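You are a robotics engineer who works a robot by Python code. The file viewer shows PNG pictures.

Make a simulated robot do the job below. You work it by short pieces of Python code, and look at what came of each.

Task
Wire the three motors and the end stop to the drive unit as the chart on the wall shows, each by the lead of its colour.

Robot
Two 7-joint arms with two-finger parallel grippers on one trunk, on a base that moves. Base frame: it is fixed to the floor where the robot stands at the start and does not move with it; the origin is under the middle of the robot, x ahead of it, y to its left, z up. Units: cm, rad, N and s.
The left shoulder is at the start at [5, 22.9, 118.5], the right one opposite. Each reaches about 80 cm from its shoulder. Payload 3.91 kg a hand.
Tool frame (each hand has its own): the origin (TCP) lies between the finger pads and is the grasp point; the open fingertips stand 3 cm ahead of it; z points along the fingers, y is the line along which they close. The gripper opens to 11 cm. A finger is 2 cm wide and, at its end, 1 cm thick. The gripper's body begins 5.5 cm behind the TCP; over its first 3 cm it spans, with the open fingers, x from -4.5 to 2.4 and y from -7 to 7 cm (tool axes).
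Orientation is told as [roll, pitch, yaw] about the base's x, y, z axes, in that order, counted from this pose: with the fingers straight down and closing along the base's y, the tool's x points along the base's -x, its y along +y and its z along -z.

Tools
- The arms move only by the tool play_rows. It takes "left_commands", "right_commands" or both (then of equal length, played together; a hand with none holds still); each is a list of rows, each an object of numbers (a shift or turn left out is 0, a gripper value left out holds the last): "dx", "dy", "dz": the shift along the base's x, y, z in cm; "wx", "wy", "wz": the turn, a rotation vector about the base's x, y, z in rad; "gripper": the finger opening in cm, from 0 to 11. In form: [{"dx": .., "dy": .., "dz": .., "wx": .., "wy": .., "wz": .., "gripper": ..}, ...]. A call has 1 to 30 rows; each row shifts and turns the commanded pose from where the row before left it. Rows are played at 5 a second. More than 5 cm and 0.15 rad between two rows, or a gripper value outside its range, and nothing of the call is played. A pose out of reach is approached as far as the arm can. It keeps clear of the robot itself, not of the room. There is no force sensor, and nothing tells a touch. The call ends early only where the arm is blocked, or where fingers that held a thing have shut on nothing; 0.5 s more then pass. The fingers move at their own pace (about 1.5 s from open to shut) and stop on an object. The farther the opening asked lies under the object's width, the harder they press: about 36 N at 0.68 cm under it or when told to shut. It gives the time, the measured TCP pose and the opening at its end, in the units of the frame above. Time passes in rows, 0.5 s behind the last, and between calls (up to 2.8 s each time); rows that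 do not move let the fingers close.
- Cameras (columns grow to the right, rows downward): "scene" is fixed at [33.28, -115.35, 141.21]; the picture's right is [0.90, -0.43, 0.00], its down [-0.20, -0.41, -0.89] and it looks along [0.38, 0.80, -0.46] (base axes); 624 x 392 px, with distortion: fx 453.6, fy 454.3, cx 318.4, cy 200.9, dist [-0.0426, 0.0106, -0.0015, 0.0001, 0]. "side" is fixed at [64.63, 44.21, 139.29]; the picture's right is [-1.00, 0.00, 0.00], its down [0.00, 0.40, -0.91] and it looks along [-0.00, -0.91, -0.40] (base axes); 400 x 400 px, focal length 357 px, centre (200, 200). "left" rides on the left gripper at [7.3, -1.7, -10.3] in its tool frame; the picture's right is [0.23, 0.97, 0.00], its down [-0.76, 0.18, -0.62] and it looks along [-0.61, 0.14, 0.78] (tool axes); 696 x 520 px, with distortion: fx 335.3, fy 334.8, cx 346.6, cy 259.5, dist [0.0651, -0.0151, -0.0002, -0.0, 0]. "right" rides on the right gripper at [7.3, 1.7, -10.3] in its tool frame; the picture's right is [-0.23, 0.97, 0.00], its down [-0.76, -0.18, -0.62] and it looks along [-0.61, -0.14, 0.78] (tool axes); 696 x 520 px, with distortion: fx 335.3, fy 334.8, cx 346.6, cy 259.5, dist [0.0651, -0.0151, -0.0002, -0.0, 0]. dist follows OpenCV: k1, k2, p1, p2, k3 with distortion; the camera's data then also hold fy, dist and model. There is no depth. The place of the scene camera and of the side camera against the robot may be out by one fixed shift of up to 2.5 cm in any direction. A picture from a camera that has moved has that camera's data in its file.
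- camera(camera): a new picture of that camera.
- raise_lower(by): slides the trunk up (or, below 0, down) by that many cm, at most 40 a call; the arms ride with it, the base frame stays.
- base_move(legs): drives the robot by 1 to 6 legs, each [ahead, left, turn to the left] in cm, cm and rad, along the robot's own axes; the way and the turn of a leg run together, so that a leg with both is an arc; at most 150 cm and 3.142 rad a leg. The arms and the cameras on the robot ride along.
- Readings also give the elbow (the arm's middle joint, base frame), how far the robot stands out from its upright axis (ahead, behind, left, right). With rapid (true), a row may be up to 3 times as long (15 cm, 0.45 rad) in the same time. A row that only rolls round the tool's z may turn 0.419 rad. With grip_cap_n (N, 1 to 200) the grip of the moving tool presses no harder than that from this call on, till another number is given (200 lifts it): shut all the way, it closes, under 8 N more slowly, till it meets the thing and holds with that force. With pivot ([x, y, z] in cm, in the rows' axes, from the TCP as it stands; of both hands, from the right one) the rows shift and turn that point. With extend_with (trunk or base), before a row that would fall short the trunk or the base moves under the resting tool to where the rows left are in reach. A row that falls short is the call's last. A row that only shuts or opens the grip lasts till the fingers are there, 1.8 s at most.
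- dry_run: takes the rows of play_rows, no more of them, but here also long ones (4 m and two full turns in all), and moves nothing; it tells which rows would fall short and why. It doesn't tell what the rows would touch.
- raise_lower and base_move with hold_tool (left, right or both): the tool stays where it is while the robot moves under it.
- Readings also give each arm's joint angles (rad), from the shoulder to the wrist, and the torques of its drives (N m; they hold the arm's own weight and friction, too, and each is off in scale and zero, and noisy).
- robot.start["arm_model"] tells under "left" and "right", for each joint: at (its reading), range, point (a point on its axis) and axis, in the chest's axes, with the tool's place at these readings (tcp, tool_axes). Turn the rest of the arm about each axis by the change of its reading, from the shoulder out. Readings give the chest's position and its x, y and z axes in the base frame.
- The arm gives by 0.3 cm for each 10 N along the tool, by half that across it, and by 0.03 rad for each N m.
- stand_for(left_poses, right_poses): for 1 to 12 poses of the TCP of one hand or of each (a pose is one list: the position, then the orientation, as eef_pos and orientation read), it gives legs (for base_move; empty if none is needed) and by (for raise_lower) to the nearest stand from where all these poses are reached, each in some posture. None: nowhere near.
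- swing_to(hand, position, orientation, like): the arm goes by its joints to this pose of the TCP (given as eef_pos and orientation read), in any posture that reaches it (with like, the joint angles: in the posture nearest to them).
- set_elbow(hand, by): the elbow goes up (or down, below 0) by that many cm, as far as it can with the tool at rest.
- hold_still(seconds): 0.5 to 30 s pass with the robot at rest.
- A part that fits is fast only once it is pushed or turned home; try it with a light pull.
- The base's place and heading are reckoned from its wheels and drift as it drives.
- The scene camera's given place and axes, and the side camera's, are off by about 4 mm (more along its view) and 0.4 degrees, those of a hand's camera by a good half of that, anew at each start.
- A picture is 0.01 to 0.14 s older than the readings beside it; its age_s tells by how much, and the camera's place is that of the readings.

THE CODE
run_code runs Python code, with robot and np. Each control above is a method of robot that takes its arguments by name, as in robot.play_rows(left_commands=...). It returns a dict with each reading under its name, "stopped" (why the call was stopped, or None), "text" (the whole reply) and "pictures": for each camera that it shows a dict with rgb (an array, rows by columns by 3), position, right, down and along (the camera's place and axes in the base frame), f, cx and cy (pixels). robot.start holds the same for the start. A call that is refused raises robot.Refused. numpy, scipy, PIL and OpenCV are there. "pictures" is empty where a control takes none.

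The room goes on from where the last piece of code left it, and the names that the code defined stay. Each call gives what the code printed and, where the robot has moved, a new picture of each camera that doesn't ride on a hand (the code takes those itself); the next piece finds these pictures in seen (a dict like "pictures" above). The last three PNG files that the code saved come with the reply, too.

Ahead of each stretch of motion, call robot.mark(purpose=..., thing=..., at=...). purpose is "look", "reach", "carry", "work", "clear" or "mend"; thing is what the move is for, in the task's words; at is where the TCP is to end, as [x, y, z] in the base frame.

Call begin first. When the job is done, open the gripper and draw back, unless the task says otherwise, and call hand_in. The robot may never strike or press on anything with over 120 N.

Request:
begin()

```text
The code runs in /workdir/runs/start0.
time: 0.0
left_eef_pos: [41.59, -1.31, 122.69]
left_orientation: [0.001, 0.001, 0.001]
left_opening: 11.0
left_joint angles: [2.009, 0.157, -1.395, 1.381, -1.175, 1.874, -1.819]
left_joint torques: [13.11, 1.41, 5.41, -2.05, -0.07, -0.04, 0.03]
left_elbow: [32.71, 25.83, 132.0]
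right_eef_pos: [29.09, -43.52, 123.22]
right_orientation: [-0.001, -0.001, 0.0]
right_opening: 11.0
right_joint angles: [0.339, 1.92, 0.209, 1.862, 2.089, -1.977, 0.377]
right_joint torques: [3.68, 9.54, 5.2, -2.41, 0.07, -0.02, -0.04]
right_elbow: [3.15, -51.86, 129.67]
trunk travel left (down, up): [-40.5, 9.8]
robot x, y, heading: [0.16, 0.1, -0.0]
stands out: [46.1, 29.5, 32.1, 58.7]
chest position: [-0.1, 0.09, 118.5]
chest axes: [[1.0, 0.0, 0.0], [0.0, 1.0, 0.0], [0.0, 0.0, 1.0]]
at 0 s; pictures: scene, side
```

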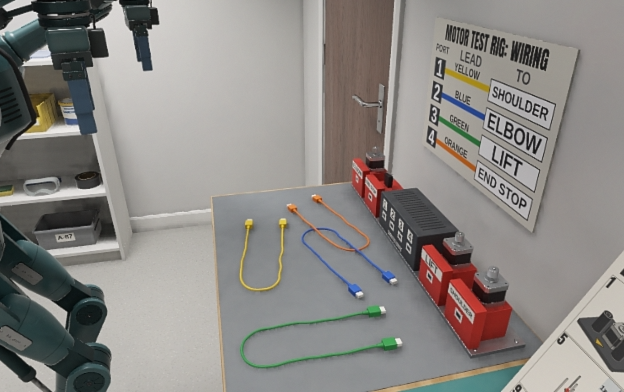

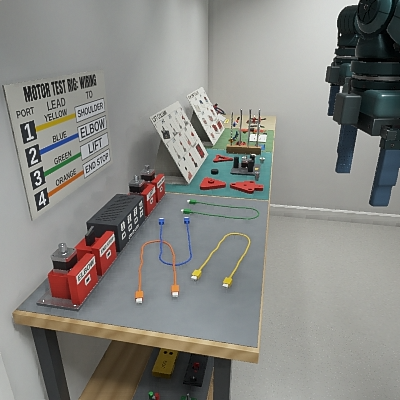

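```python
from PIL import Image
import cv2, json
print(robot.start.keys())
P=robot.start['pictures']
for k,v in P.items():
    print(k,{a:b for a,b in v.items() if a!='rgb'})
def save(p,name,box=None,s=1):
    im=Image.fromarray(p['rgb'] if isinstance(p,dict) else p)
    if box: im=im.crop(box)
    im=im.resize((int(im.width*s),int(im.height*s)),Image.LANCZOS); im.save(name)
save(P['scene'],'a.png',(200,0,624,392),3)
l=robot.camera(camera='left'); r=robot.camera(camera='right')
save(l['pictures']['left'],'l.png'); save(r['pictures']['right'],'r.png')
print(robot.start['arm_model'])
print(l.keys()); print(l['text'])
```

```text
dict_keys(['stopped', 'text', 'time', 'left_eef_pos', 'left_orientation', 'left_opening', 'left_joint angles', 'left_joint torques', 'left_elbow', 'right_eef_pos', 'right_orientation', 'right_opening', 'right_joint angles', 'right_joint torques', 'right_elbow', 'trunk travel left (down, up)', 'robot x, y, heading', 'stands out', 'chest position', 'chest axes', 'pictures', 'arm_model'])
scene {'position': array([  33.28, -115.35,  141.21]), 'right': array([ 0.9033, -0.429 ,  0.    ]), 'down': array([-0.197 , -0.4147, -0.8884]), 'along': array([ 0.3811,  0.8025, -0.4591]), 'f': 453.6, 'cx': 318.4, 'cy': 200.9, 'fy': 454.3, 'dist': array([-0.0426,  0.0106, -0.0015,  0.0001,  0.    ]), 'model': 'radial', 'age_s': 0.095}
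right {'position': array([ 21.7 , -41.89, 133.67]), 'right': array([2.289e-01, 9.734e-01, 9.000e-04]), 'down': array([ 0.7616, -0.1797,  0.6226]), 'along': array([ 0.6062, -0.1418, -0.7825]), 'f': 335.3, 'cx': 346.6, 'cy': 259.5, 'fy': 334.8, 'dist': array([ 0.0651, -0.0151, -0.0002, -0.    ,  0.    ]), 'model': 'radial', 'age_s': 0.1}
left {'position': array([ 34.16,  -3.03, 132.85]), 'right': array([-2.279e-01,  9.737e-01,  3.000e-04]), 'down': array([0.7607, 0.1778, 0.6243]), 'along': array([ 0.6079,  0.1425, -0.7812]), 'f': 335.3, 'cx': 346.6, 'cy': 259.5, 'fy': 334.8, 'dist': array([ 0.0651, -0.0151, -0.0002, -0.    ,  0.    ]), 'model': 'radial', 'age_s': 0.097}
side {'position': array([ 64.63,  44.21, 139.29]), 'right': array([-1.   ,  0.004,  0.   ]), 'down': array([ 0.0016,  0.4037, -0.9149]), 'along': array([-0.0036, -0.9149, -0.4037]), 'f': 357.3, 'cx': 200.0, 'cy': 200.0, 'age_s': 0.092}
{'left': {'at': [2.00835, 0.15725, -1.39452, 1.38003, -1.17513, 1.87483, -1.81863], 'range': [[-1.15192, 2.96706], [-0.40143, 2.56563], [-2.56563, 2.56563], [0.03491, 2.51327], [-2.86234, 2.86234], [-2.00713, 2.00713], [-3.00197, 3.00197]], 'point': [[5.0, 16.46, 0.0], [5.0, 22.9, 0.0], [13.32, 24.36, 3.89], [32.86, 25.81, 13.42], [36.84, 17.61, 17.03], [41.61, -1.26, 23.14], [41.62, -1.26, 17.64]], 'axis': [[0.0, -1.0, 0.0], [-0.4237, 0.0, 0.9058], [-0.8946, -0.1567, -0.4184], [0.442, -0.1732, -0.8801], [-0.2339, 0.925, -0.2995], [0.9694, 0.2453, 0.0007], [-0.0007, -0.0001, 1.0]], 'slides': [False, False, False, False, False, False, False], 'tcp': [41.63, -1.26, 4.14], 'tool_axes': [[-1.0, 0.0, -0.0007], [0.0, 1.0, 0.0001], [0.0007, 0.0001, -1.0]]}, 'right': {'at': [0.33877, 1.91934, 0.20961, 1.86209, 2.08864, -1.97728, 0.37717], 'range': [[-1.15192, 2.96706], [-0.40143, 2.56563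], [-2.56563, 2.56563], [0.03491, 2.51327], [-2.86234, 2.86234], [-2.00713, 2.00713], [-3.00197, 3.00197]], 'point': [[5.0, -16.46, 0.0], [5.0, -22.9, 0.0], [3.94, -31.64, 3.0], [3.2, -51.89, 11.0], [11.67, -50.41, 15.71], [29.09, -43.51, 23.78], [29.09, -43.51, 18.28]], 'axis': [[0.0, -1.0, 0.0], [-0.9431, 0.0, -0.3324], [-0.1135, -0.9399, 0.3221], [-0.5018, 0.334, 0.7979], [0.8539, 0.338, 0.3956], [0.3679, -0.9298, 0.0003], [0.0004, -0.0002, -1.0]], 'slides': [False, False, False, False, False, False, False], 'tcp': [29.1, -43.52, 4.78], 'tool_axes': [[-1.0, 0.0004, -0.0004], [0.0004, 1.0, -0.0002], [0.0004, -0.0002, -1.0]]}}
dict_keys(['stopped', 'text', 'taken', 'pictures'])
taken
at 0 s; pictures: a.png, l.png, r.png
```

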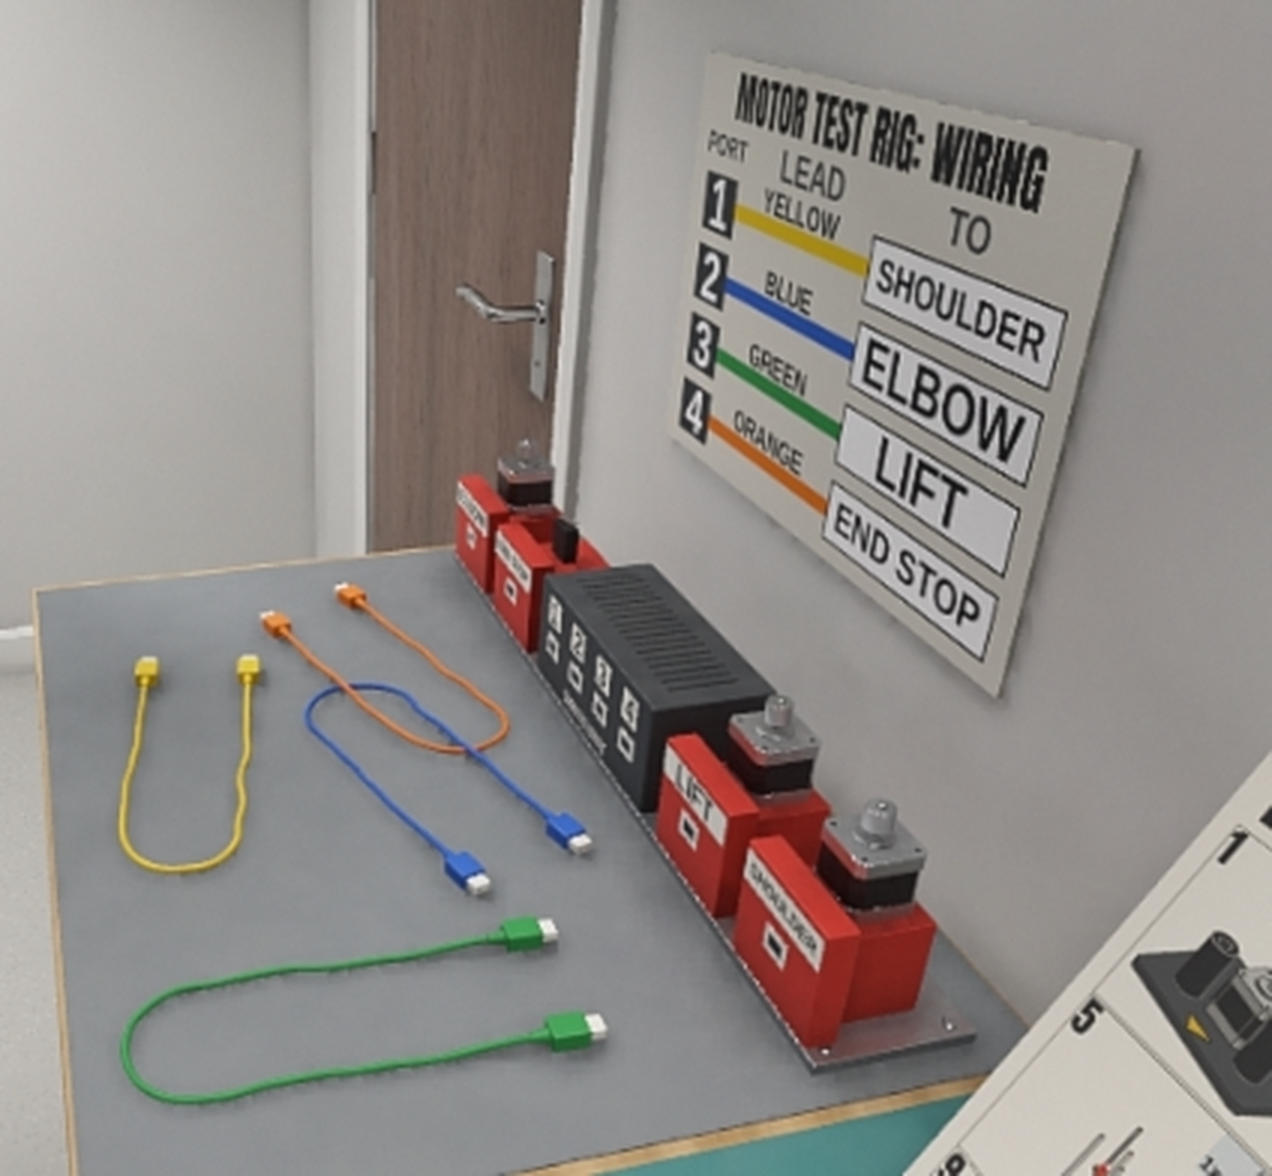

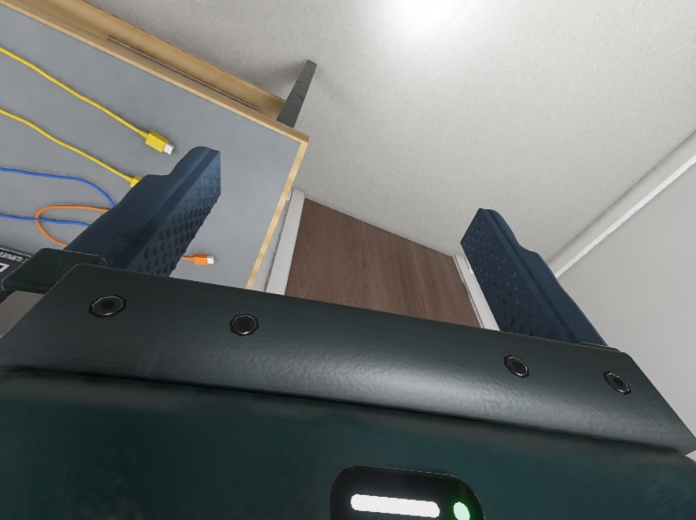

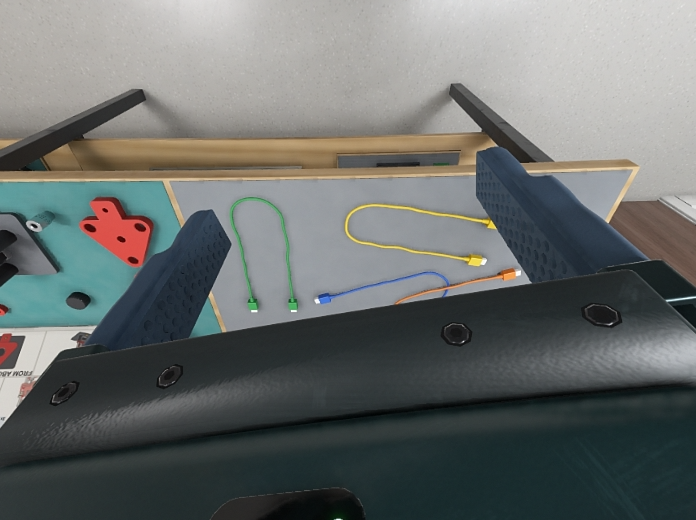

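```python
def K_(p): return np.array([[p['f'],0,p['cx']],[0,p.get('fy',p['f']),p['cy']],[0,0,1.]])
def D_(p): return np.array(p.get('dist',np.zeros(5)),float)
def Rc(p):
    R=np.array([p['right'],p['down'],p['along']],float)
    u,s,vt=np.linalg.svd(R); return u@vt
def ray(p,uv):
    n=cv2.undistortPoints(np.array([[uv]],float),K_(p),D_(p))[0,0]
    d=Rc(p).T@np.array([n[0],n[1],1]); return np.array(p['position'],float),d/np.linalg.norm(d)
def proj(p,X):
    X=np.atleast_2d(np.array(X,float)); c=(X-p['position'])@Rc(p).T
    uv,_=cv2.projectPoints(c,np.zeros(3),np.zeros(3),K_(p),D_(p)); return uv[:,0]
def onz(p,uv,z):
    o,d=ray(p,uv); return o+d*(z-o[2])/d[2]
def tri(*obs):
    A=np.zeros((3,3));b=np.zeros(3);rs=[]
    for p,uv in obs:
        o,d=ray(p,uv);M=np.eye(3)-np.outer(d,d);A+=M;b+=M@o;rs.append((o,M))
    X=np.linalg.solve(A,b); return X,[round(float(np.linalg.norm(M@(X-o))),2) for o,M in rs]
from PIL import ImageDraw
def zoom(p,name,box,s,grid=10,pts=None):
    im=Image.fromarray(p['rgb']).crop(box); im=im.resize((int(im.width*s),int(im.height*s)),Image.BICUBIC)
    d=ImageDraw.Draw(im)
    for x in range((box[0]//grid+1)*grid,box[2],grid):
        X=(x-box[0]+.5)*s; d.line([X,0,X,8],fill=(255,255,0)); d.text((X+2,8),str(x),fill=(255,255,0))
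        for y in range((box[1]//grid+1)*grid,box[3],grid):
            Y=(y-box[1]+.5)*s; d.point([X,Y],fill=(0,255,255))
    for y in range((box[1]//grid+1)*grid,box[3],grid):
        Y=(y-box[1]+.5)*s; d.line([0,Y,8,Y],fill=(255,255,0)); d.text((10,Y-5),str(y),fill=(255,255,0))
    if pts is not None:
        for u,v in pts:
            X=(u-box[0]+.5)*s;Y=(v-box[1]+.5)*s; d.ellipse([X-2,Y-2,X+2,Y+2],outline=(255,0,255))
    im.save(name)
np.set_printoptions(precision=3,suppress=True)
zoom(P['side'],'a.png',(30,150,270,330),5)
zoom(P['scene'],'b.png',(340,140,520,370),5)
zoom(P['scene'],'c.png',(220,180,420,380),5)
```

```text
at 0 s; pictures: a.png, b.png, c.png
```

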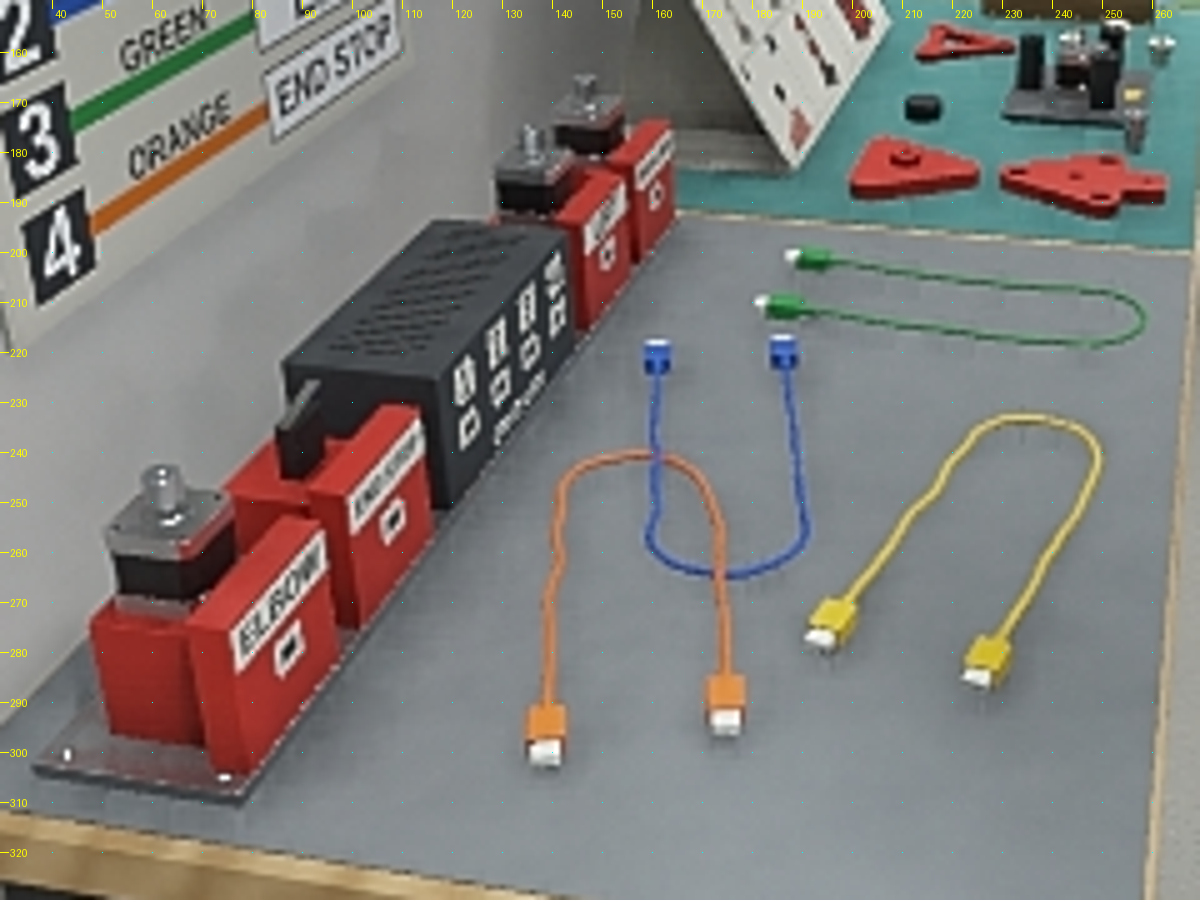

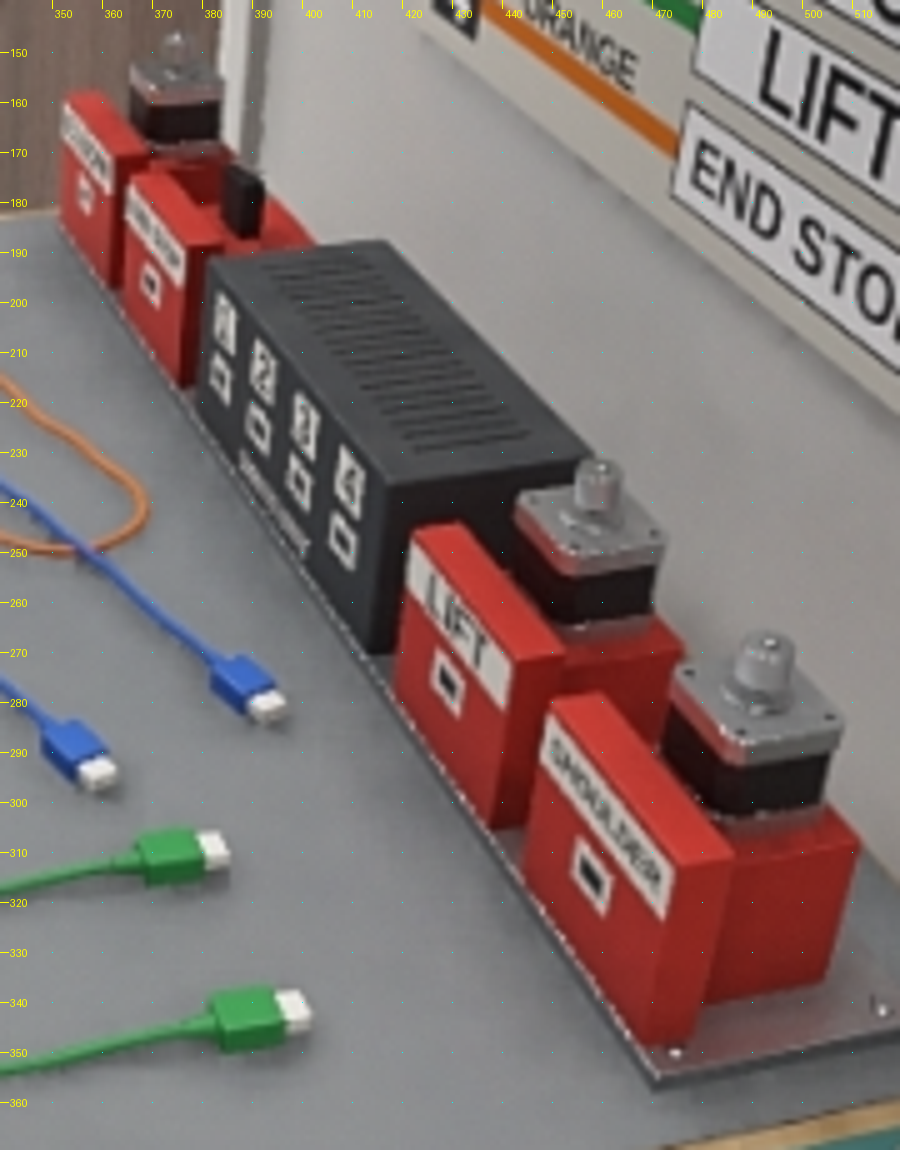

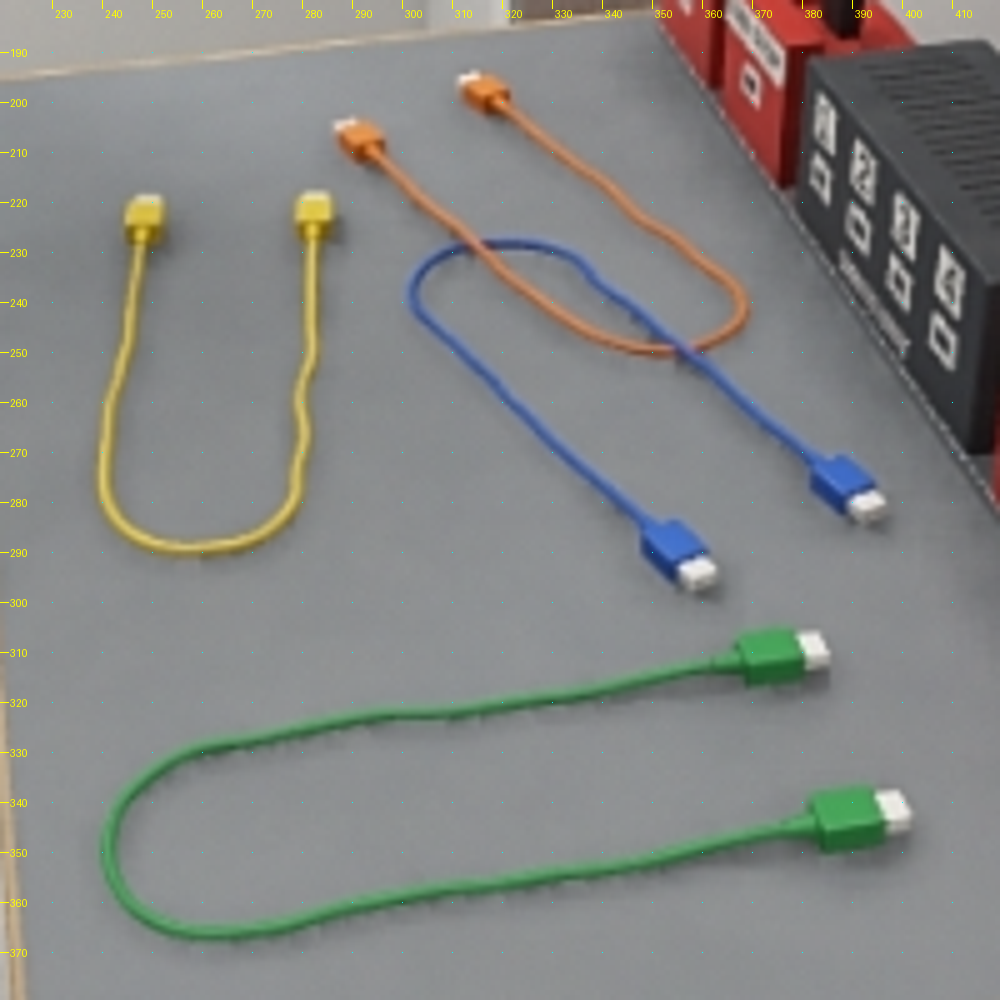

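```python
S,Sd=P['scene'],P['side']
R0=r['pictures']['right'];L0=l['pictures']['left']
socks={'elbow':((356.5,178.5),(87.2,279.5)),'endstop':((369.5,196.3),(108,253.5)),'p1':((383.6,215.5),(123.2,234.3)),'p2':((391,225.3),(129.5,226.8)),'p3':((399.3,236.3),(135.3,219.6)),'p4':((408,247.8),(140.8,213)),'lift':((429.2,276),(150.7,199.6)),'shoulder':((457.7,314.8),(160.6,188))}
for k,(a,b) in socks.items(): print(k,tri((S,a),(Sd,b)))
pl={'y1':((248.3,222.5),(227,280.5)),'y2':((282.3,221.8),(196,273)),'o1':((291.8,207),(174.3,288)),'o2':((316.5,197.7),(138.6,294)),'b1':((354,288.2),(186,220)),'b2':((387.7,275.3),(160.7,221)),'g1':((373,310),(185.7,210.5)),'g2':((388.3,342.6),(192,201))}
for k,(a,b) in pl.items(): print(k,tri((S,a),(Sd,b)))
zoom(R0,'a.png',(220,180,540,330),4)
zoom(L0,'b.png',(0,30,260,290),4)
```

```text
elbow (array([ 89.267, -20.959,  91.395]), [0.0, 0.0])
endstop (array([ 87.028, -31.414,  91.433]), [0.09, 0.09])
p1 (array([ 85.041, -40.975,  91.429]), [0.17, 0.17])
p2 (array([ 84.117, -45.352,  91.408]), [0.15, 0.15])
p3 (array([ 83.2  , -49.872,  91.386]), [0.16, 0.16])
p4 (array([ 82.244, -54.3  ,  91.407]), [0.15, 0.15])
lift (array([ 80.262, -63.837,  91.602]), [0.28, 0.28])
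shoulder (array([ 78.003, -74.223,  91.556]), [0.28, 0.28])
y1 (array([ 57.958, -25.136,  87.937]), [0.03, 0.03])
y2 (array([ 65.296, -28.194,  87.911]), [0.02, 0.02])
o1 (array([ 70.171, -22.346,  87.936]), [0.07, 0.07])
o2 (array([ 77.982, -20.266,  87.901]), [0.1, 0.1])
b1 (array([ 68.566, -56.858,  87.717]), [0.11, 0.11])
b2 (array([ 76.511, -56.174,  87.71 ]), [0.13, 0.13])
g1 (array([ 68.745, -63.624,  87.747]), [0.27, 0.27])
g2 (array([ 66.802, -71.441,  87.764]), [0.23, 0.23])
at 0 s; pictures: a.png, b.png
```

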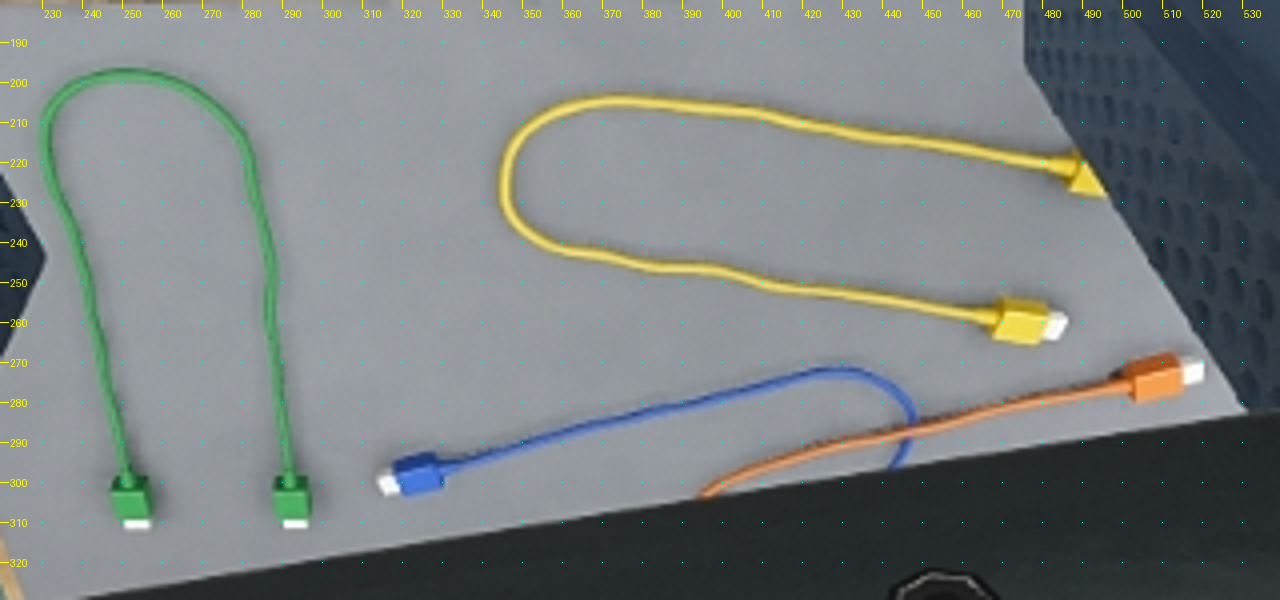

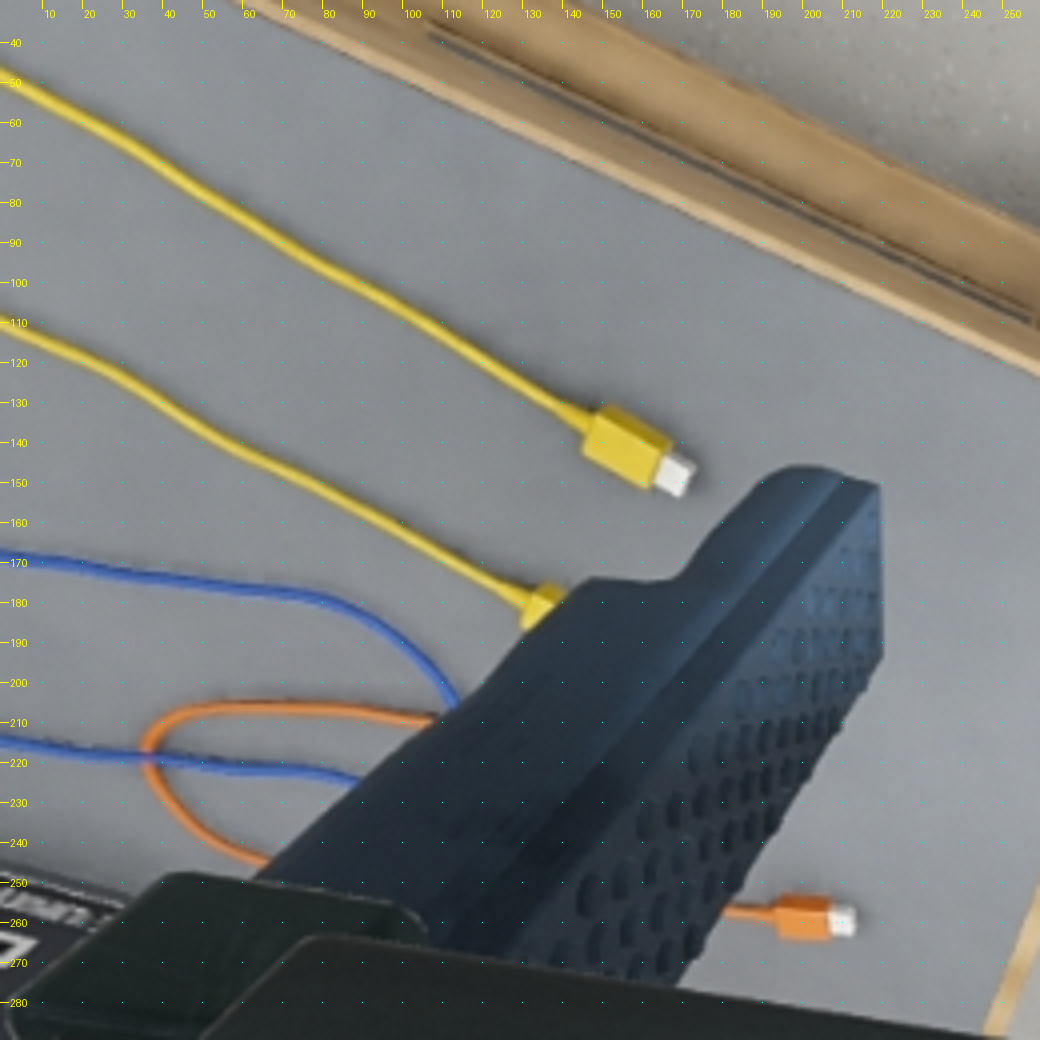

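```python
from scipy.optimize import least_squares
from scipy.spatial.transform import Rotation as Rot
hand={'g2':[(R0,(252.2,304))],'g1':[(R0,(292.3,304))],'b1':[(R0,(324,298))],'y2':[(R0,(474.5,259.6))],'o1':[(R0,(507.8,273.8))],'y1':[(L0,(156,141.3))],'o2':[(L0,(200,258.5))]}
T0={k:tri((S,a),(Sd,b))[0] for k,(a,b) in pl.items()}
def f(s):
    return np.concatenate([proj(p,T0[k]+s)[0]-uv for k in hand for p,uv in hand[k]])
o=least_squares(f,np.zeros(3));print(o.x,o.fun)
sh=o.x
def ortho(p,z,xr,yr,s=12,shift=np.zeros(3)):
    xs=np.arange(xr[1],xr[0],-1/s);ys=np.arange(yr[1],yr[0],-1/s)
    Y,X=np.meshgrid(ys,xs);pts=np.stack([X,Y,np.full_like(X,z)],-1).reshape(-1,3)
    uv=proj(p,pts-shift).reshape(X.shape+(2,)).astype(np.float32)
    im=Image.fromarray(cv2.remap(p['rgb'],uv[...,0],uv[...,1],cv2.INTER_CUBIC))
    d=ImageDraw.Draw(im)
    g=5 if s<30 else 1
    for x in range(int(np.ceil(xr[0]/g))*g,int(xr[1])+1,g):
        d.text((2,(xr[1]-x)*s-5),str(x),fill=(255,255,0))
        for y in range(int(np.ceil(yr[0]/g))*g,int(yr[1])+1,g):
            a,b=(yr[1]-y)*s,(xr[1]-x)*s;d.ellipse([a-1,b-1,a+1,b+1],fill=(0,255,255))
    for y in range(int(np.ceil(yr[0]/g))*g,int(yr[1])+1,g): d.text(((yr[1]-y)*s-5,2),str(y),fill=(255,255,0))
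    return im
ortho(S,87.4+sh[2],(35,105),(-90,-5),shift=sh).save('a.png')
ortho(Sd,87.4+sh[2],(35,105),(-90,-5),shift=sh).save('b.png')
```

```text
[-1.396  0.146 -1.958] [ 2.006 -1.146  2.009 -1.019  2.293 -1.251  0.25  -0.419 -0.016 -0.199
 -2.867  0.616 -2.271  0.697]
at 0 s; pictures: a.png, b.png
```

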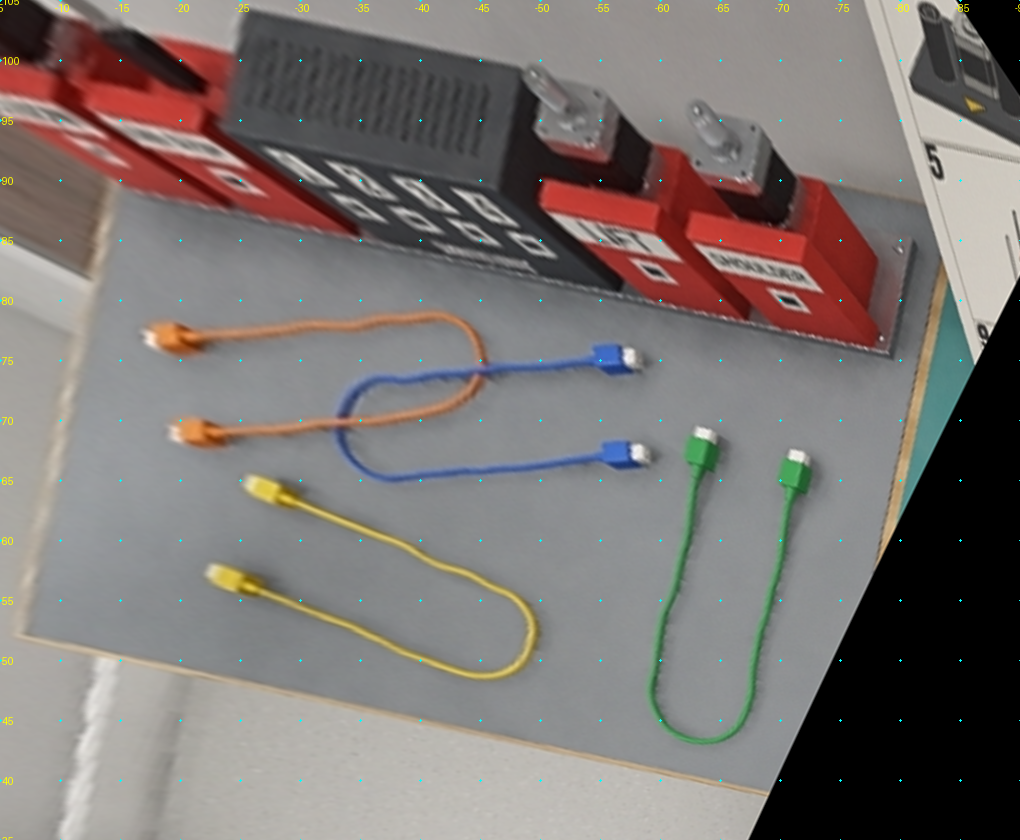

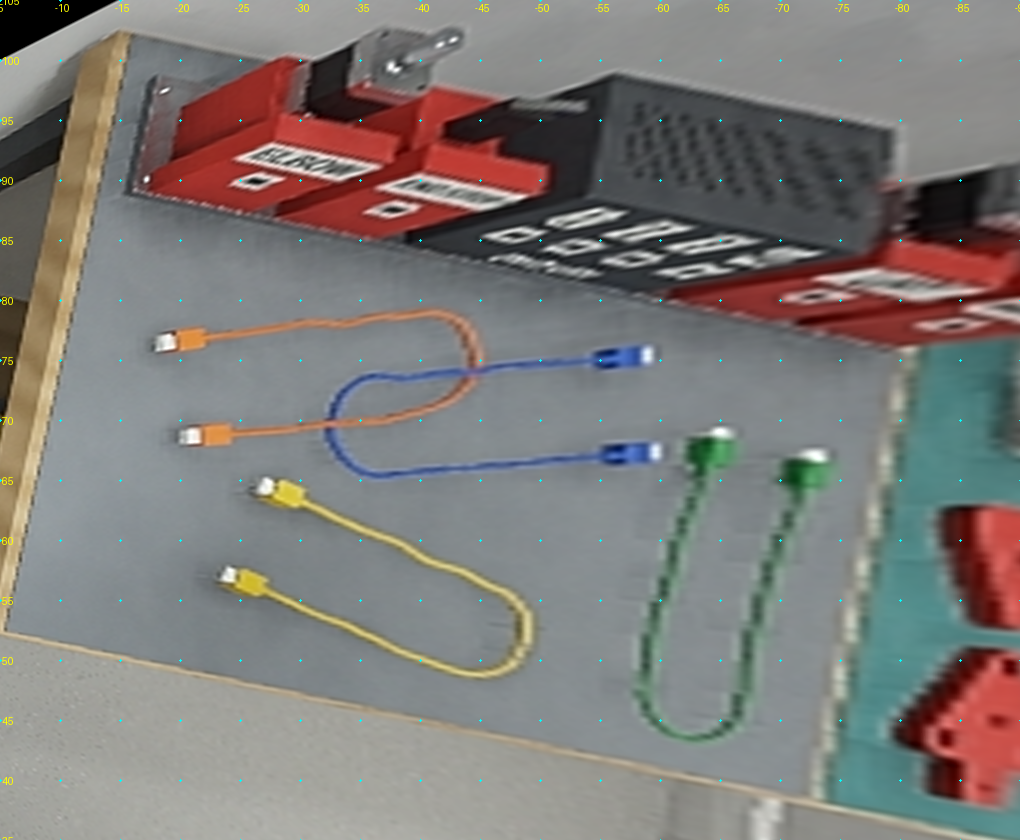

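```python
TH=-np.arctan2(11.264,53.264)
Bn=Rot.from_euler('z',TH).as_matrix()   # bench->base
def b2w(p): return Bn@np.array(p,float)
def w2b(p): return Bn.T@np.array(p,float)
SO={k:tri((S,a),(Sd,b))[0]+sh for k,(a,b) in socks.items()}
PL={k:T0[k]+sh for k in T0}
for k in SO: print(k,w2b(SO[k]))
for k in PL: print(k,w2b(PL[k]))
for nm,a,b in [('du top L',(381,191.5),(116.5,225)),('du top R',(417,236),(142.5,195.3)),('lift pulley',(459.3,233.5),(136,175.5)),('sh pulley',(493,268),(146.5,165)),('elb pulley',(375,147),(62,244)),('lift top R',(442.5,271.5),(154.5,184.5)),('elbow top L',(352.5,158.5),(75,273.5))]:
    X,e=tri((S,a),(Sd,b));print(nm,w2b(X+sh),e)
for uv in [(0,0),(170,0),(346,0),(520,0),(695,0)]:
    print(uv,onz(R0,uv,20),onz(L0,uv,20))
for uv in [(106,310),(112,370)]:
    o_,d_=ray(S,uv);print(o_+sh+d_*(0-o_[1])/d_[1])
for uv in [(140,95),(455,88)]: print('leg',w2b(onz(R0,uv,0)))
zoom(Sd,'a.png',(310,0,400,220),5)
zoom(S,'b.png',(0,0,180,150),6)
```

```text
elbow [90.276 -2.182 89.437]
endstop [ 90.249 -12.874  89.475]
p1 [ 90.282 -22.639  89.471]
p2 [ 90.284 -27.113  89.451]
p3 [ 90.322 -31.725  89.428]
p4 [ 90.303 -36.254  89.449]
lift [ 90.337 -45.995  89.644]
shoulder [ 90.276 -56.624  89.598]
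y1 [ 60.509 -12.746  85.979]
y2 [ 68.32  -14.221  85.953]
o1 [71.88  -7.49  85.978]
o2 [79.092 -3.839 85.943]
b1 [ 77.45  -41.587  85.759]
b2 [ 85.082 -39.274  85.752]
g1 [ 79.025 -48.17   85.789]
g2 [ 78.742 -56.22   85.806]
du top L [ 90.463 -19.527  93.95 ] [0.11, 0.11]
du top R [ 90.466 -39.215  94.032] [0.22, 0.22]
lift pulley [ 94.961 -45.931  97.857] [0.13, 0.13]
sh pulley [ 95.049 -56.499  97.92 ] [0.24, 0.24]
elb pulley [94.951 -2.212 97.889] [0.03, 0.03]
lift top R [ 90.263 -50.09   93.493] [0.18, 0.18]
elbow top L [90.299  1.691 93.654] [0.1, 0.1]
(0, 0) [   5.973 -129.838   20.   ] [ 59.275 -88.238  20.   ]
(170, 0) [ 14.834 -87.509  20.   ] [ 48.457 -46.651  20.   ]
(346, 0) [ 24.793 -42.672  20.   ] [37.512 -2.371 20.   ]
(520, 0) [35.736  1.444 20.   ] [27.767 41.681 20.   ]
(695, 0) [47.015 44.618 20.   ] [18.739 85.025 20.   ]
[19.77   0.146 53.149]
[16.738  0.146 30.525]
leg [  59.251 -110.938    0.   ]
leg [58.872  1.648  0.   ]
at 0 s; pictures: a.png, b.png
```

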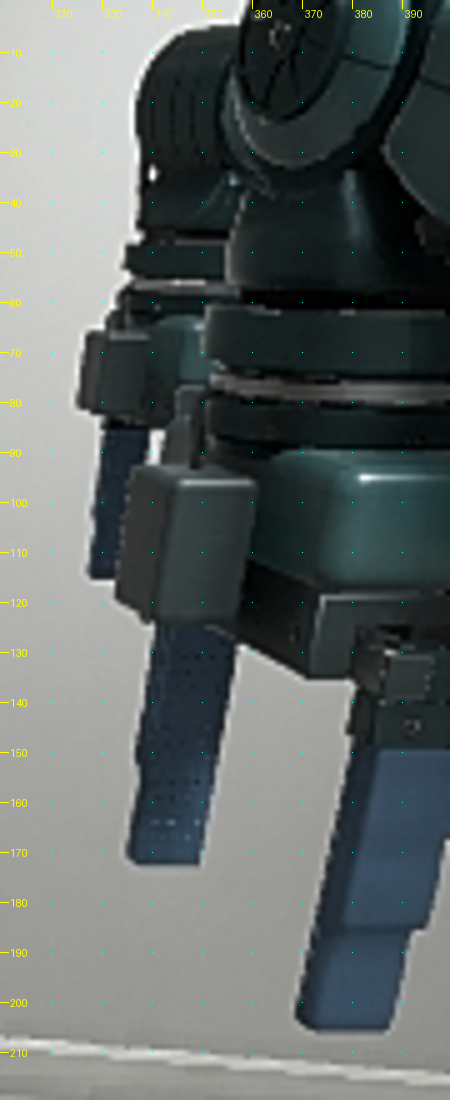

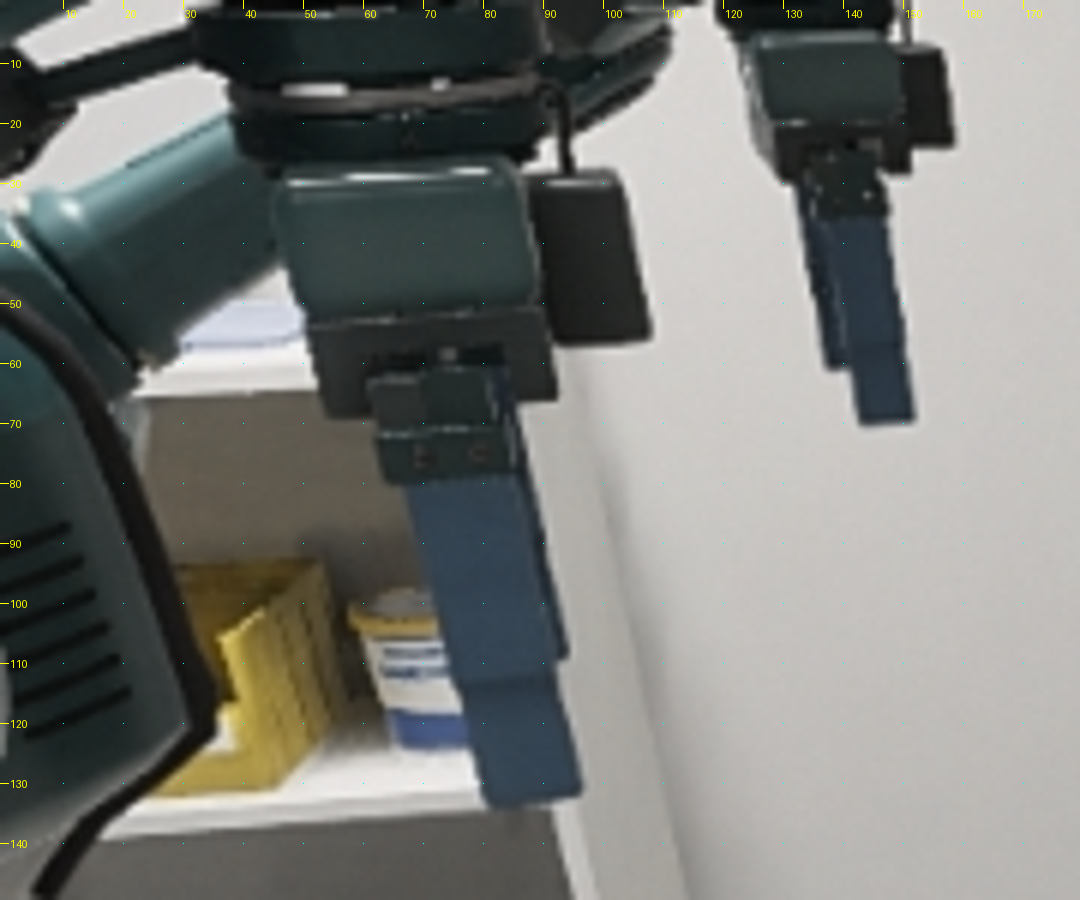

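```python
R_def=np.diag([-1.,1,-1])
def Rtool(o): return Rot.from_euler('xyz',o).as_matrix()@R_def
def ori(R): return Rot.from_matrix(R@R_def.T).as_euler('xyz')
st=robot.start
def camtool(p,res,h):
    R=Rtool(res[h+'_orientation']);t=np.array(res[h+'_eef_pos'])
    q=dict(p);q['position']=R.T@(p['position']-t)
    for k in('right','down','along'):q[k]=R.T@p[k]
    return q
CL=camtool(L0,st,'left');CR=camtool(R0,st,'right')
for c in (CL,CR): print(c['position'],c['right'],c['down'],c['along'])
def onplane(p,uv,n,d0):
    o,d=ray(p,uv);n=np.array(n,float);return o+d*(d0-n@o)/(n@d)
for uv in [(77,265),(626,352)]: print('L plate',onplane(CL,uv,[1,0,0],2.4))
for uv in [(70,357),(632,270)]: print('R plate',onplane(CR,uv,[1,0,0],2.4))
for uv,y in [((219,151),-5.5),((220,193),-5.5),((479,209),5.5),((460,243),5.5)]: print('L tip',onplane(CL,uv,[0,1,0],y),onplane(CL,uv,[0,0,1],3))
for uv,y in [((212,210),-5.5),((231,244),-5.5),((476,153),5.5),((475.5,196),5.5)]: print('R tip',onplane(CR,uv,[0,1,0],y),onplane(CR,uv,[0,0,1],3))
AM=st['arm_model']
def fk(h,q,pts=False):
    m=AM[h];R=np.eye(3);t=np.zeros(3);Ps=[];As=[]
    for i in range(7):
        a=np.array(m['axis'][i]);a=a/np.linalg.norm(a);p=np.array(m['point'][i])
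        Ps.append(R@p+t);As.append(R@a)
        Ri=cv2.Rodrigues(a*(q[i]-m['at'][i]))[0]
        t=t+R@(p-Ri@p);R=R@Ri
    T=R@np.array(m['tcp'])+t;RT=R@np.array(m['tool_axes']).T
    return (T,RT,np.array(Ps),np.array(As)) if pts else (T,RT)
for h in AM:
    T,RT,Ps,As=fk(h,st[h+'_joint angles'],True);print(T,np.linalg.norm(Ps[3]-Ps[1]),np.linalg.norm(Ps[5]-Ps[3]))
print([m for m in dir(robot) if not m.startswith('_')])
```

```text
[  7.442  -1.702 -10.154] [0.227 0.974 0.001] [-0.76   0.178 -0.625] [-0.609  0.141  0.781]
[  7.38    1.62  -10.459] [-0.229  0.973 -0.002] [-0.762 -0.18  -0.622] [-0.605 -0.141  0.783]
L plate [ 2.4   -5.581 -5.286]
L plate [ 2.4    6.07  -5.224]
R plate [ 2.4   -5.918 -5.693]
R plate [ 2.4    5.599 -5.805]
L tip [ 1.34 -5.5   3.1 ] [ 1.385 -5.471  3.   ]
L tip [-0.585 -5.5    3.167] [-0.485 -5.452  3.   ]
L tip [1.524 5.5   2.567] [1.322 5.745 3.   ]
L tip [-0.325  5.5    2.569] [-0.588  5.744  3.   ]
R tip [ 1.652 -5.5    1.97 ] [ 1.177 -6.09   3.   ]
R tip [-0.141 -5.5    1.957] [-0.773 -6.098  3.   ]
R tip [1.215 5.5   2.823] [1.133 5.552 3.   ]
R tip [-0.734  5.5    2.818] [-0.846  5.553  3.   ]
[41.607 -1.283  4.138] 31.060330023717412 30.06369572175093
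[ 29.096 -43.521   4.784] 31.05897752623791 30.064013400167923
['Refused', 'start']
at 0 s; pictures: none, as the robot has not moved
```

```python
TILT=np.radians(30)
def Rg(head,tilt=TILT):  # head: plug heading in the base frame
    return Rot.from_euler('z',head).as_matrix()@Rot.from_euler('y',-tilt).as_matrix()@R_def
print(Rg(0))
heads={'y1':79,'y2':79,'o1':107,'o2':107,'b1':-74,'b2':-74,'g1':4,'g2':4}
poses={}
for k in PL:
    R=Rg(TH+np.radians(heads[k]));p=PL[k].copy();p[2]=85.65;poses[k]=(p-3*R[:,2],R)
for k in SO:
    R=Rg(TH);poses[k]=(SO[k]-b2w([1.2,0,0])-3*R[:,2],R)
def ik(h,T,R,q0,w=0.02):
    rg=np.array(AM[h]['range'])
    def f(q):
        t,r_=fk(h,q);return np.r_[t-T,30*Rot.from_matrix(r_@R.T).as_rotvec(),w*(q-q0)]
    o=least_squares(f,np.clip(q0,rg[:,0]+.02,rg[:,1]-.02),bounds=(rg[:,0],rg[:,1]));return o.x,np.linalg.norm(o.fun[:6])
q0=np.array(st['right_joint angles'])
c=b2w([23.5,-7,118.5])
for k,(p,R) in poses.items():
    q,e=ik('right',Bn.T@(p-c),Bn.T@R,q0);Ps=fk('right',q,True)[2];print(k,q,round(e,2),round(np.linalg.norm(Ps[5]-Ps[1]),1))
ks=['o1','o2','b1','b2','y1','y2','g2','elbow','shoulder','p2']
print(robot.stand_for(right_poses=[list(map(float,np.r_[poses[k][0],ori(poses[k][1])])) for k in ks])['text'])
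for uv in [(308,60),(318,65)]: print('leg',w2b(onz(L0,uv,0)))
for uv in [(451,84),(460,83),(141,89),(133,90)]: print('leg',w2b(onz(R0,uv,0)))
for uv in [(300,136),(300,168)]: print('shelf',w2b(onplane(R0,uv,Bn[:,0],56)),w2b(onplane(R0,uv,Bn[:,0],52.1)))
print(robot.dry_run(left_commands=[{'dx':-6,'dy':25,'dz':-1,'wz':0.5},{'dx':-14,'dy':20,'dz':-1,'wz':0.5}])['text'])
```

```text
[[-0.866  0.     0.5  ]
 [ 0.     1.     0.   ]
 [-0.5    0.    -0.866]]
y1 [-1.152  2.566  0.599  2.162  1.323 -0.245  0.207] 2.39 32.3
y2 [-1.152  2.566  0.607  1.931  2.131 -0.285 -0.626] 3.47 38.0
o1 [-1.152  2.566  0.736  1.828  2.448 -0.547 -1.297] 11.19 40.4
o2 [-1.152  2.566  0.785  1.745  2.47  -0.571 -1.314] 16.94 42.3
b1 [ 0.79   0.578 -0.778  1.468  0.377 -1.866  1.733] 0.0 48.0
b2 [-1.152  2.566  0.59   1.521  1.502 -1.001  2.183] 9.15 47.0
g1 [ 0.473  0.954 -0.442  1.568  0.928 -1.156  0.196] 0.0 46.0
g2 [ 0.47   1.026 -0.386  1.376  1.096 -1.088 -0.049] 0.0 49.7
elbow [-1.152  2.566  0.94   1.838  1.223 -0.685  1.416] 21.34 40.2
endstop [-1.152  2.566  0.849  1.752  1.257 -0.667  1.34 ] 14.0 42.1
p1 [-1.152  2.566  0.739  1.642  1.332 -0.608  1.222] 8.24 44.5
p2 [-1.152  2.566  0.676  1.579  1.396 -0.563  1.139] 6.01 45.8
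p3 [-1.152  2.566  0.602  1.504  1.501 -0.504  1.018] 4.08 47.3
p4 [ 0.899  0.589 -0.708  1.299  0.713 -1.304  0.395] 0.0 51.0
lift [ 0.898  0.708 -0.63   1.168  0.844 -1.231  0.167] 0.0 53.1
shoulder [ 0.983  0.765 -0.596  0.854  0.991 -1.148 -0.165] 0.0 57.2
legs: [[22.5, -15.0, 0.0], [0.0, 0.0, 0.262]]
by: 0.0
leg [57.286  0.602  0.   ]
leg [57.174  4.195  0.   ]
leg [57.552 -0.002  0.   ]
leg [57.358  3.097  0.   ]
leg [  57.337 -109.777    0.   ]
leg [  57.656 -112.682    0.   ]
shelf [ 56.    -47.783  54.63 ] [ 52.1   -46.097  66.439]
shelf [ 56.    -45.892  72.603] [ 52.1   -44.488  81.727]
left hand would fall short: row 2 (row 2: joint 1, 6 at its end (1 is at the shoulder); short by 10.6 cm and 0.209 rad; another posture of the arm reaches the last pose; with extend_with the robot looks for a place from which the rows are in reach)
at 0 s; pictures: scene, side
```

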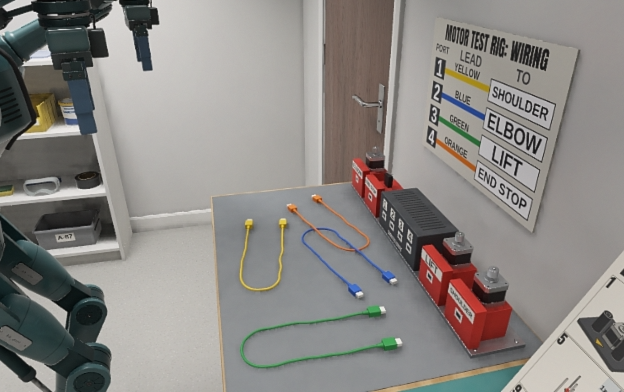

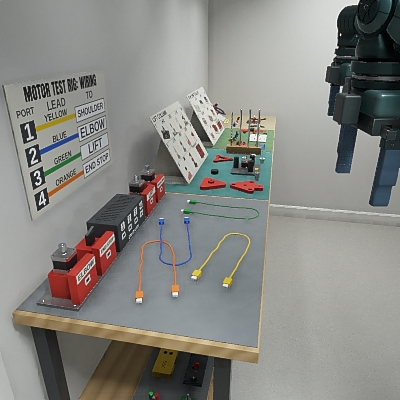

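```python
from scipy.spatial.transform import Slerp
def follow(h,q,T,R,n=25):
    rg=np.array(AM[h]['range']);t0,r0=fk(h,q);rv=Rot.from_matrix(R@r0.T).as_rotvec();q=np.array(q,float);mm=9
    for i in range(1,n+1):
        Ti=t0+(T-t0)*i/n;Ri=Rot.from_rotvec(rv*i/n).as_matrix()@r0
        for _ in range(3):
            t,r_,Ps,As=fk(h,q,True)
            J=np.r_[np.cross(As,t-Ps).T,30*As.T];e=np.r_[Ti-t,30*Rot.from_matrix(Ri@r_.T).as_rotvec()]
            q=np.clip(q+J.T@np.linalg.solve(J@J.T+.5*np.eye(6),e),rg[:,0],rg[:,1])
        mm=min(mm,np.min(np.minimum(q-rg[:,0],rg[:,1]-q)))
    return q,np.linalg.norm(e),mm
seq=['o2','endstop','b2','elbow','o1','p4','b1','p2','g1','p3','g2','lift','y2','shoulder','y1','p1']
for cb,hd in [((24,-7),0)]:
    c=b2w([*cb,118.5]);Rb=Rot.from_euler('z',TH+hd).as_matrix();q=q0.copy()
    for k in seq:
        p,R=poses[k];q,e,mm=follow('right',q,Rb.T@(p-c),Rb.T@R);Ps=fk('right',q,True)[2]
        print(k,q,round(e,2),round(mm,2),w2b(Rb@Ps[3]+c))
ql=np.array(st['left_joint angles'])
for tgt,yaw,tl in [((28,48,120),0.0,0),((28,48,120),0.6,0),((30,50,122),0.8,0.3),((25,55,122),0.8,0.0)]:
    R=Rg(yaw,tl);q,e,mm=follow('left',ql,np.array(tgt)-[0,0,118.5],R);print(q,e,mm,fk('left',q,True)[2][3])
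    d=np.array(tgt)-st['left_eef_pos'];w=Rot.from_matrix(R@R_def.T).as_rotvec()
    print(robot.dry_run(left_commands=[dict(zip(['dx','dy','dz','wx','wy','wz'],map(float,np.r_[d,w])))])['text'])
```

```text
o2 [-1.152  2.566  0.914  1.247  2.596 -0.783 -1.412] 27.87 0.0 [ 54.034 -45.452 128.304]
endstop [-1.152  2.566  0.929  1.43   1.285 -0.811  1.424] 25.07 0.0 [ 54.034 -45.436 128.33 ]
b2 [-1.152  2.566  0.671  1.196  1.593 -1.106  2.131] 17.76 0.0 [ 54.004 -45.738 127.914]
elbow [-1.152  2.566  1.024  1.443  1.222 -0.932  1.621] 36.84 0.0 [ 54.023 -45.347 128.496]
o1 [-1.152  2.566  0.826  1.518  2.546 -0.654 -1.358] 19.22 0.0 [ 54.032 -45.547 128.156]
p4 [-1.098  2.566  0.097  1.428  2.404 -0.126  0.499] 17.05 0.0 [ 53.143 -46.622 128.606]
b1 [-1.152  2.566  0.493  1.513  1.538 -1.011  2.324] 7.72 0.0 [ 53.934 -45.989 127.67 ]
p2 [-1.152  2.566  0.732  1.398  1.451 -0.611  1.118] 11.77 0.0 [ 54.018 -45.661 128.006]
g1 [-1.152  2.146  0.488  1.59   1.441 -0.38   0.639] 0.47 0.0 [ 45.844 -55.395 124.062]
p3 [-1.152  2.566  0.628  1.371  1.57  -0.523  0.981] 8.06 0.0 [ 53.991 -45.797 127.851]
g2 [-1.152  2.039  0.51   1.401  1.908 -0.393  0.028] 2.53 0.0 [ 43.275 -57.124 122.941]
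lift [-1.152  2.511  0.419  1.204  2.175 -0.397  0.249] 3.67 0.0 [ 53.052 -47.517 127.207]
y2 [-1.152  2.566  0.658  1.859  2.071 -0.291 -0.556] 6.54 0.0 [ 54.    -45.756 127.895]
shoulder [-1.152  2.385  0.446  0.939  2.572 -0.518 -0.314] 9.59 0.0 [ 50.863 -50.553 126.255]
y1 [-1.061  2.566  0.358  2.152  2.476  0.145 -0.762] 12.08 0.0 [ 52.939 -46.196 129.727]
p1 [-1.083  2.566 -0.026  1.743  2.862  0.222  0.397] 34.24 0.0 [ 52.874 -46.829 128.897]
[ 2.26   1.58  -1.512  1.843 -1.333  2.007 -2.789] 9.919852491756876 0.0 [ 6.245 53.913  1.178]
left hand would fall short: row 1 (row 1: joint 1, 6 at its end (1 is at the shoulder); short by 9.4 cm and 0.0 rad; another posture of the arm reaches the last pose; with extend_with the robot looks for a place from which the rows are in reach)
[ 2.288  1.58  -1.54   1.843 -1.333  2.007 -2.189] 9.93029540547929 0.0 [ 6.251 53.913  1.172]
left hand would fall short: row 1 (row 1: joint 1, 6 at its end (1 is at the shoulder); short by 9.4 cm and 0.105 rad; another posture of the arm reaches the last pose; with extend_with the robot looks for a place from which the rows are in reach)
[ 2.391  1.59  -1.582  1.927 -1.594  2.007 -2.101] 6.844632000632109 0.0 [ 5.972 53.929  1.009]
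left hand would fall short: row 1 (row 1: joint 1, 6 at its end (1 is at the shoulder); short by 9.2 cm and 0.14 rad; another posture of the arm reaches the last pose; with extend_with the robot looks for a place from which the rows are in reach)
[ 2.453  1.599 -1.554  1.628 -1.528  2.007 -2.289] 16.385456636362104 0.0 [ 5.694 53.94   0.897]
left hand would fall short: row 1 (row 1: joint 1, 6 at its end (1 is at the shoulder); short by 18.3 cm and 0.244 rad; another posture of the arm reaches the last pose; with extend_with the robot looks for a place from which the rows are in reach)
at 0 s; pictures: scene, side
```

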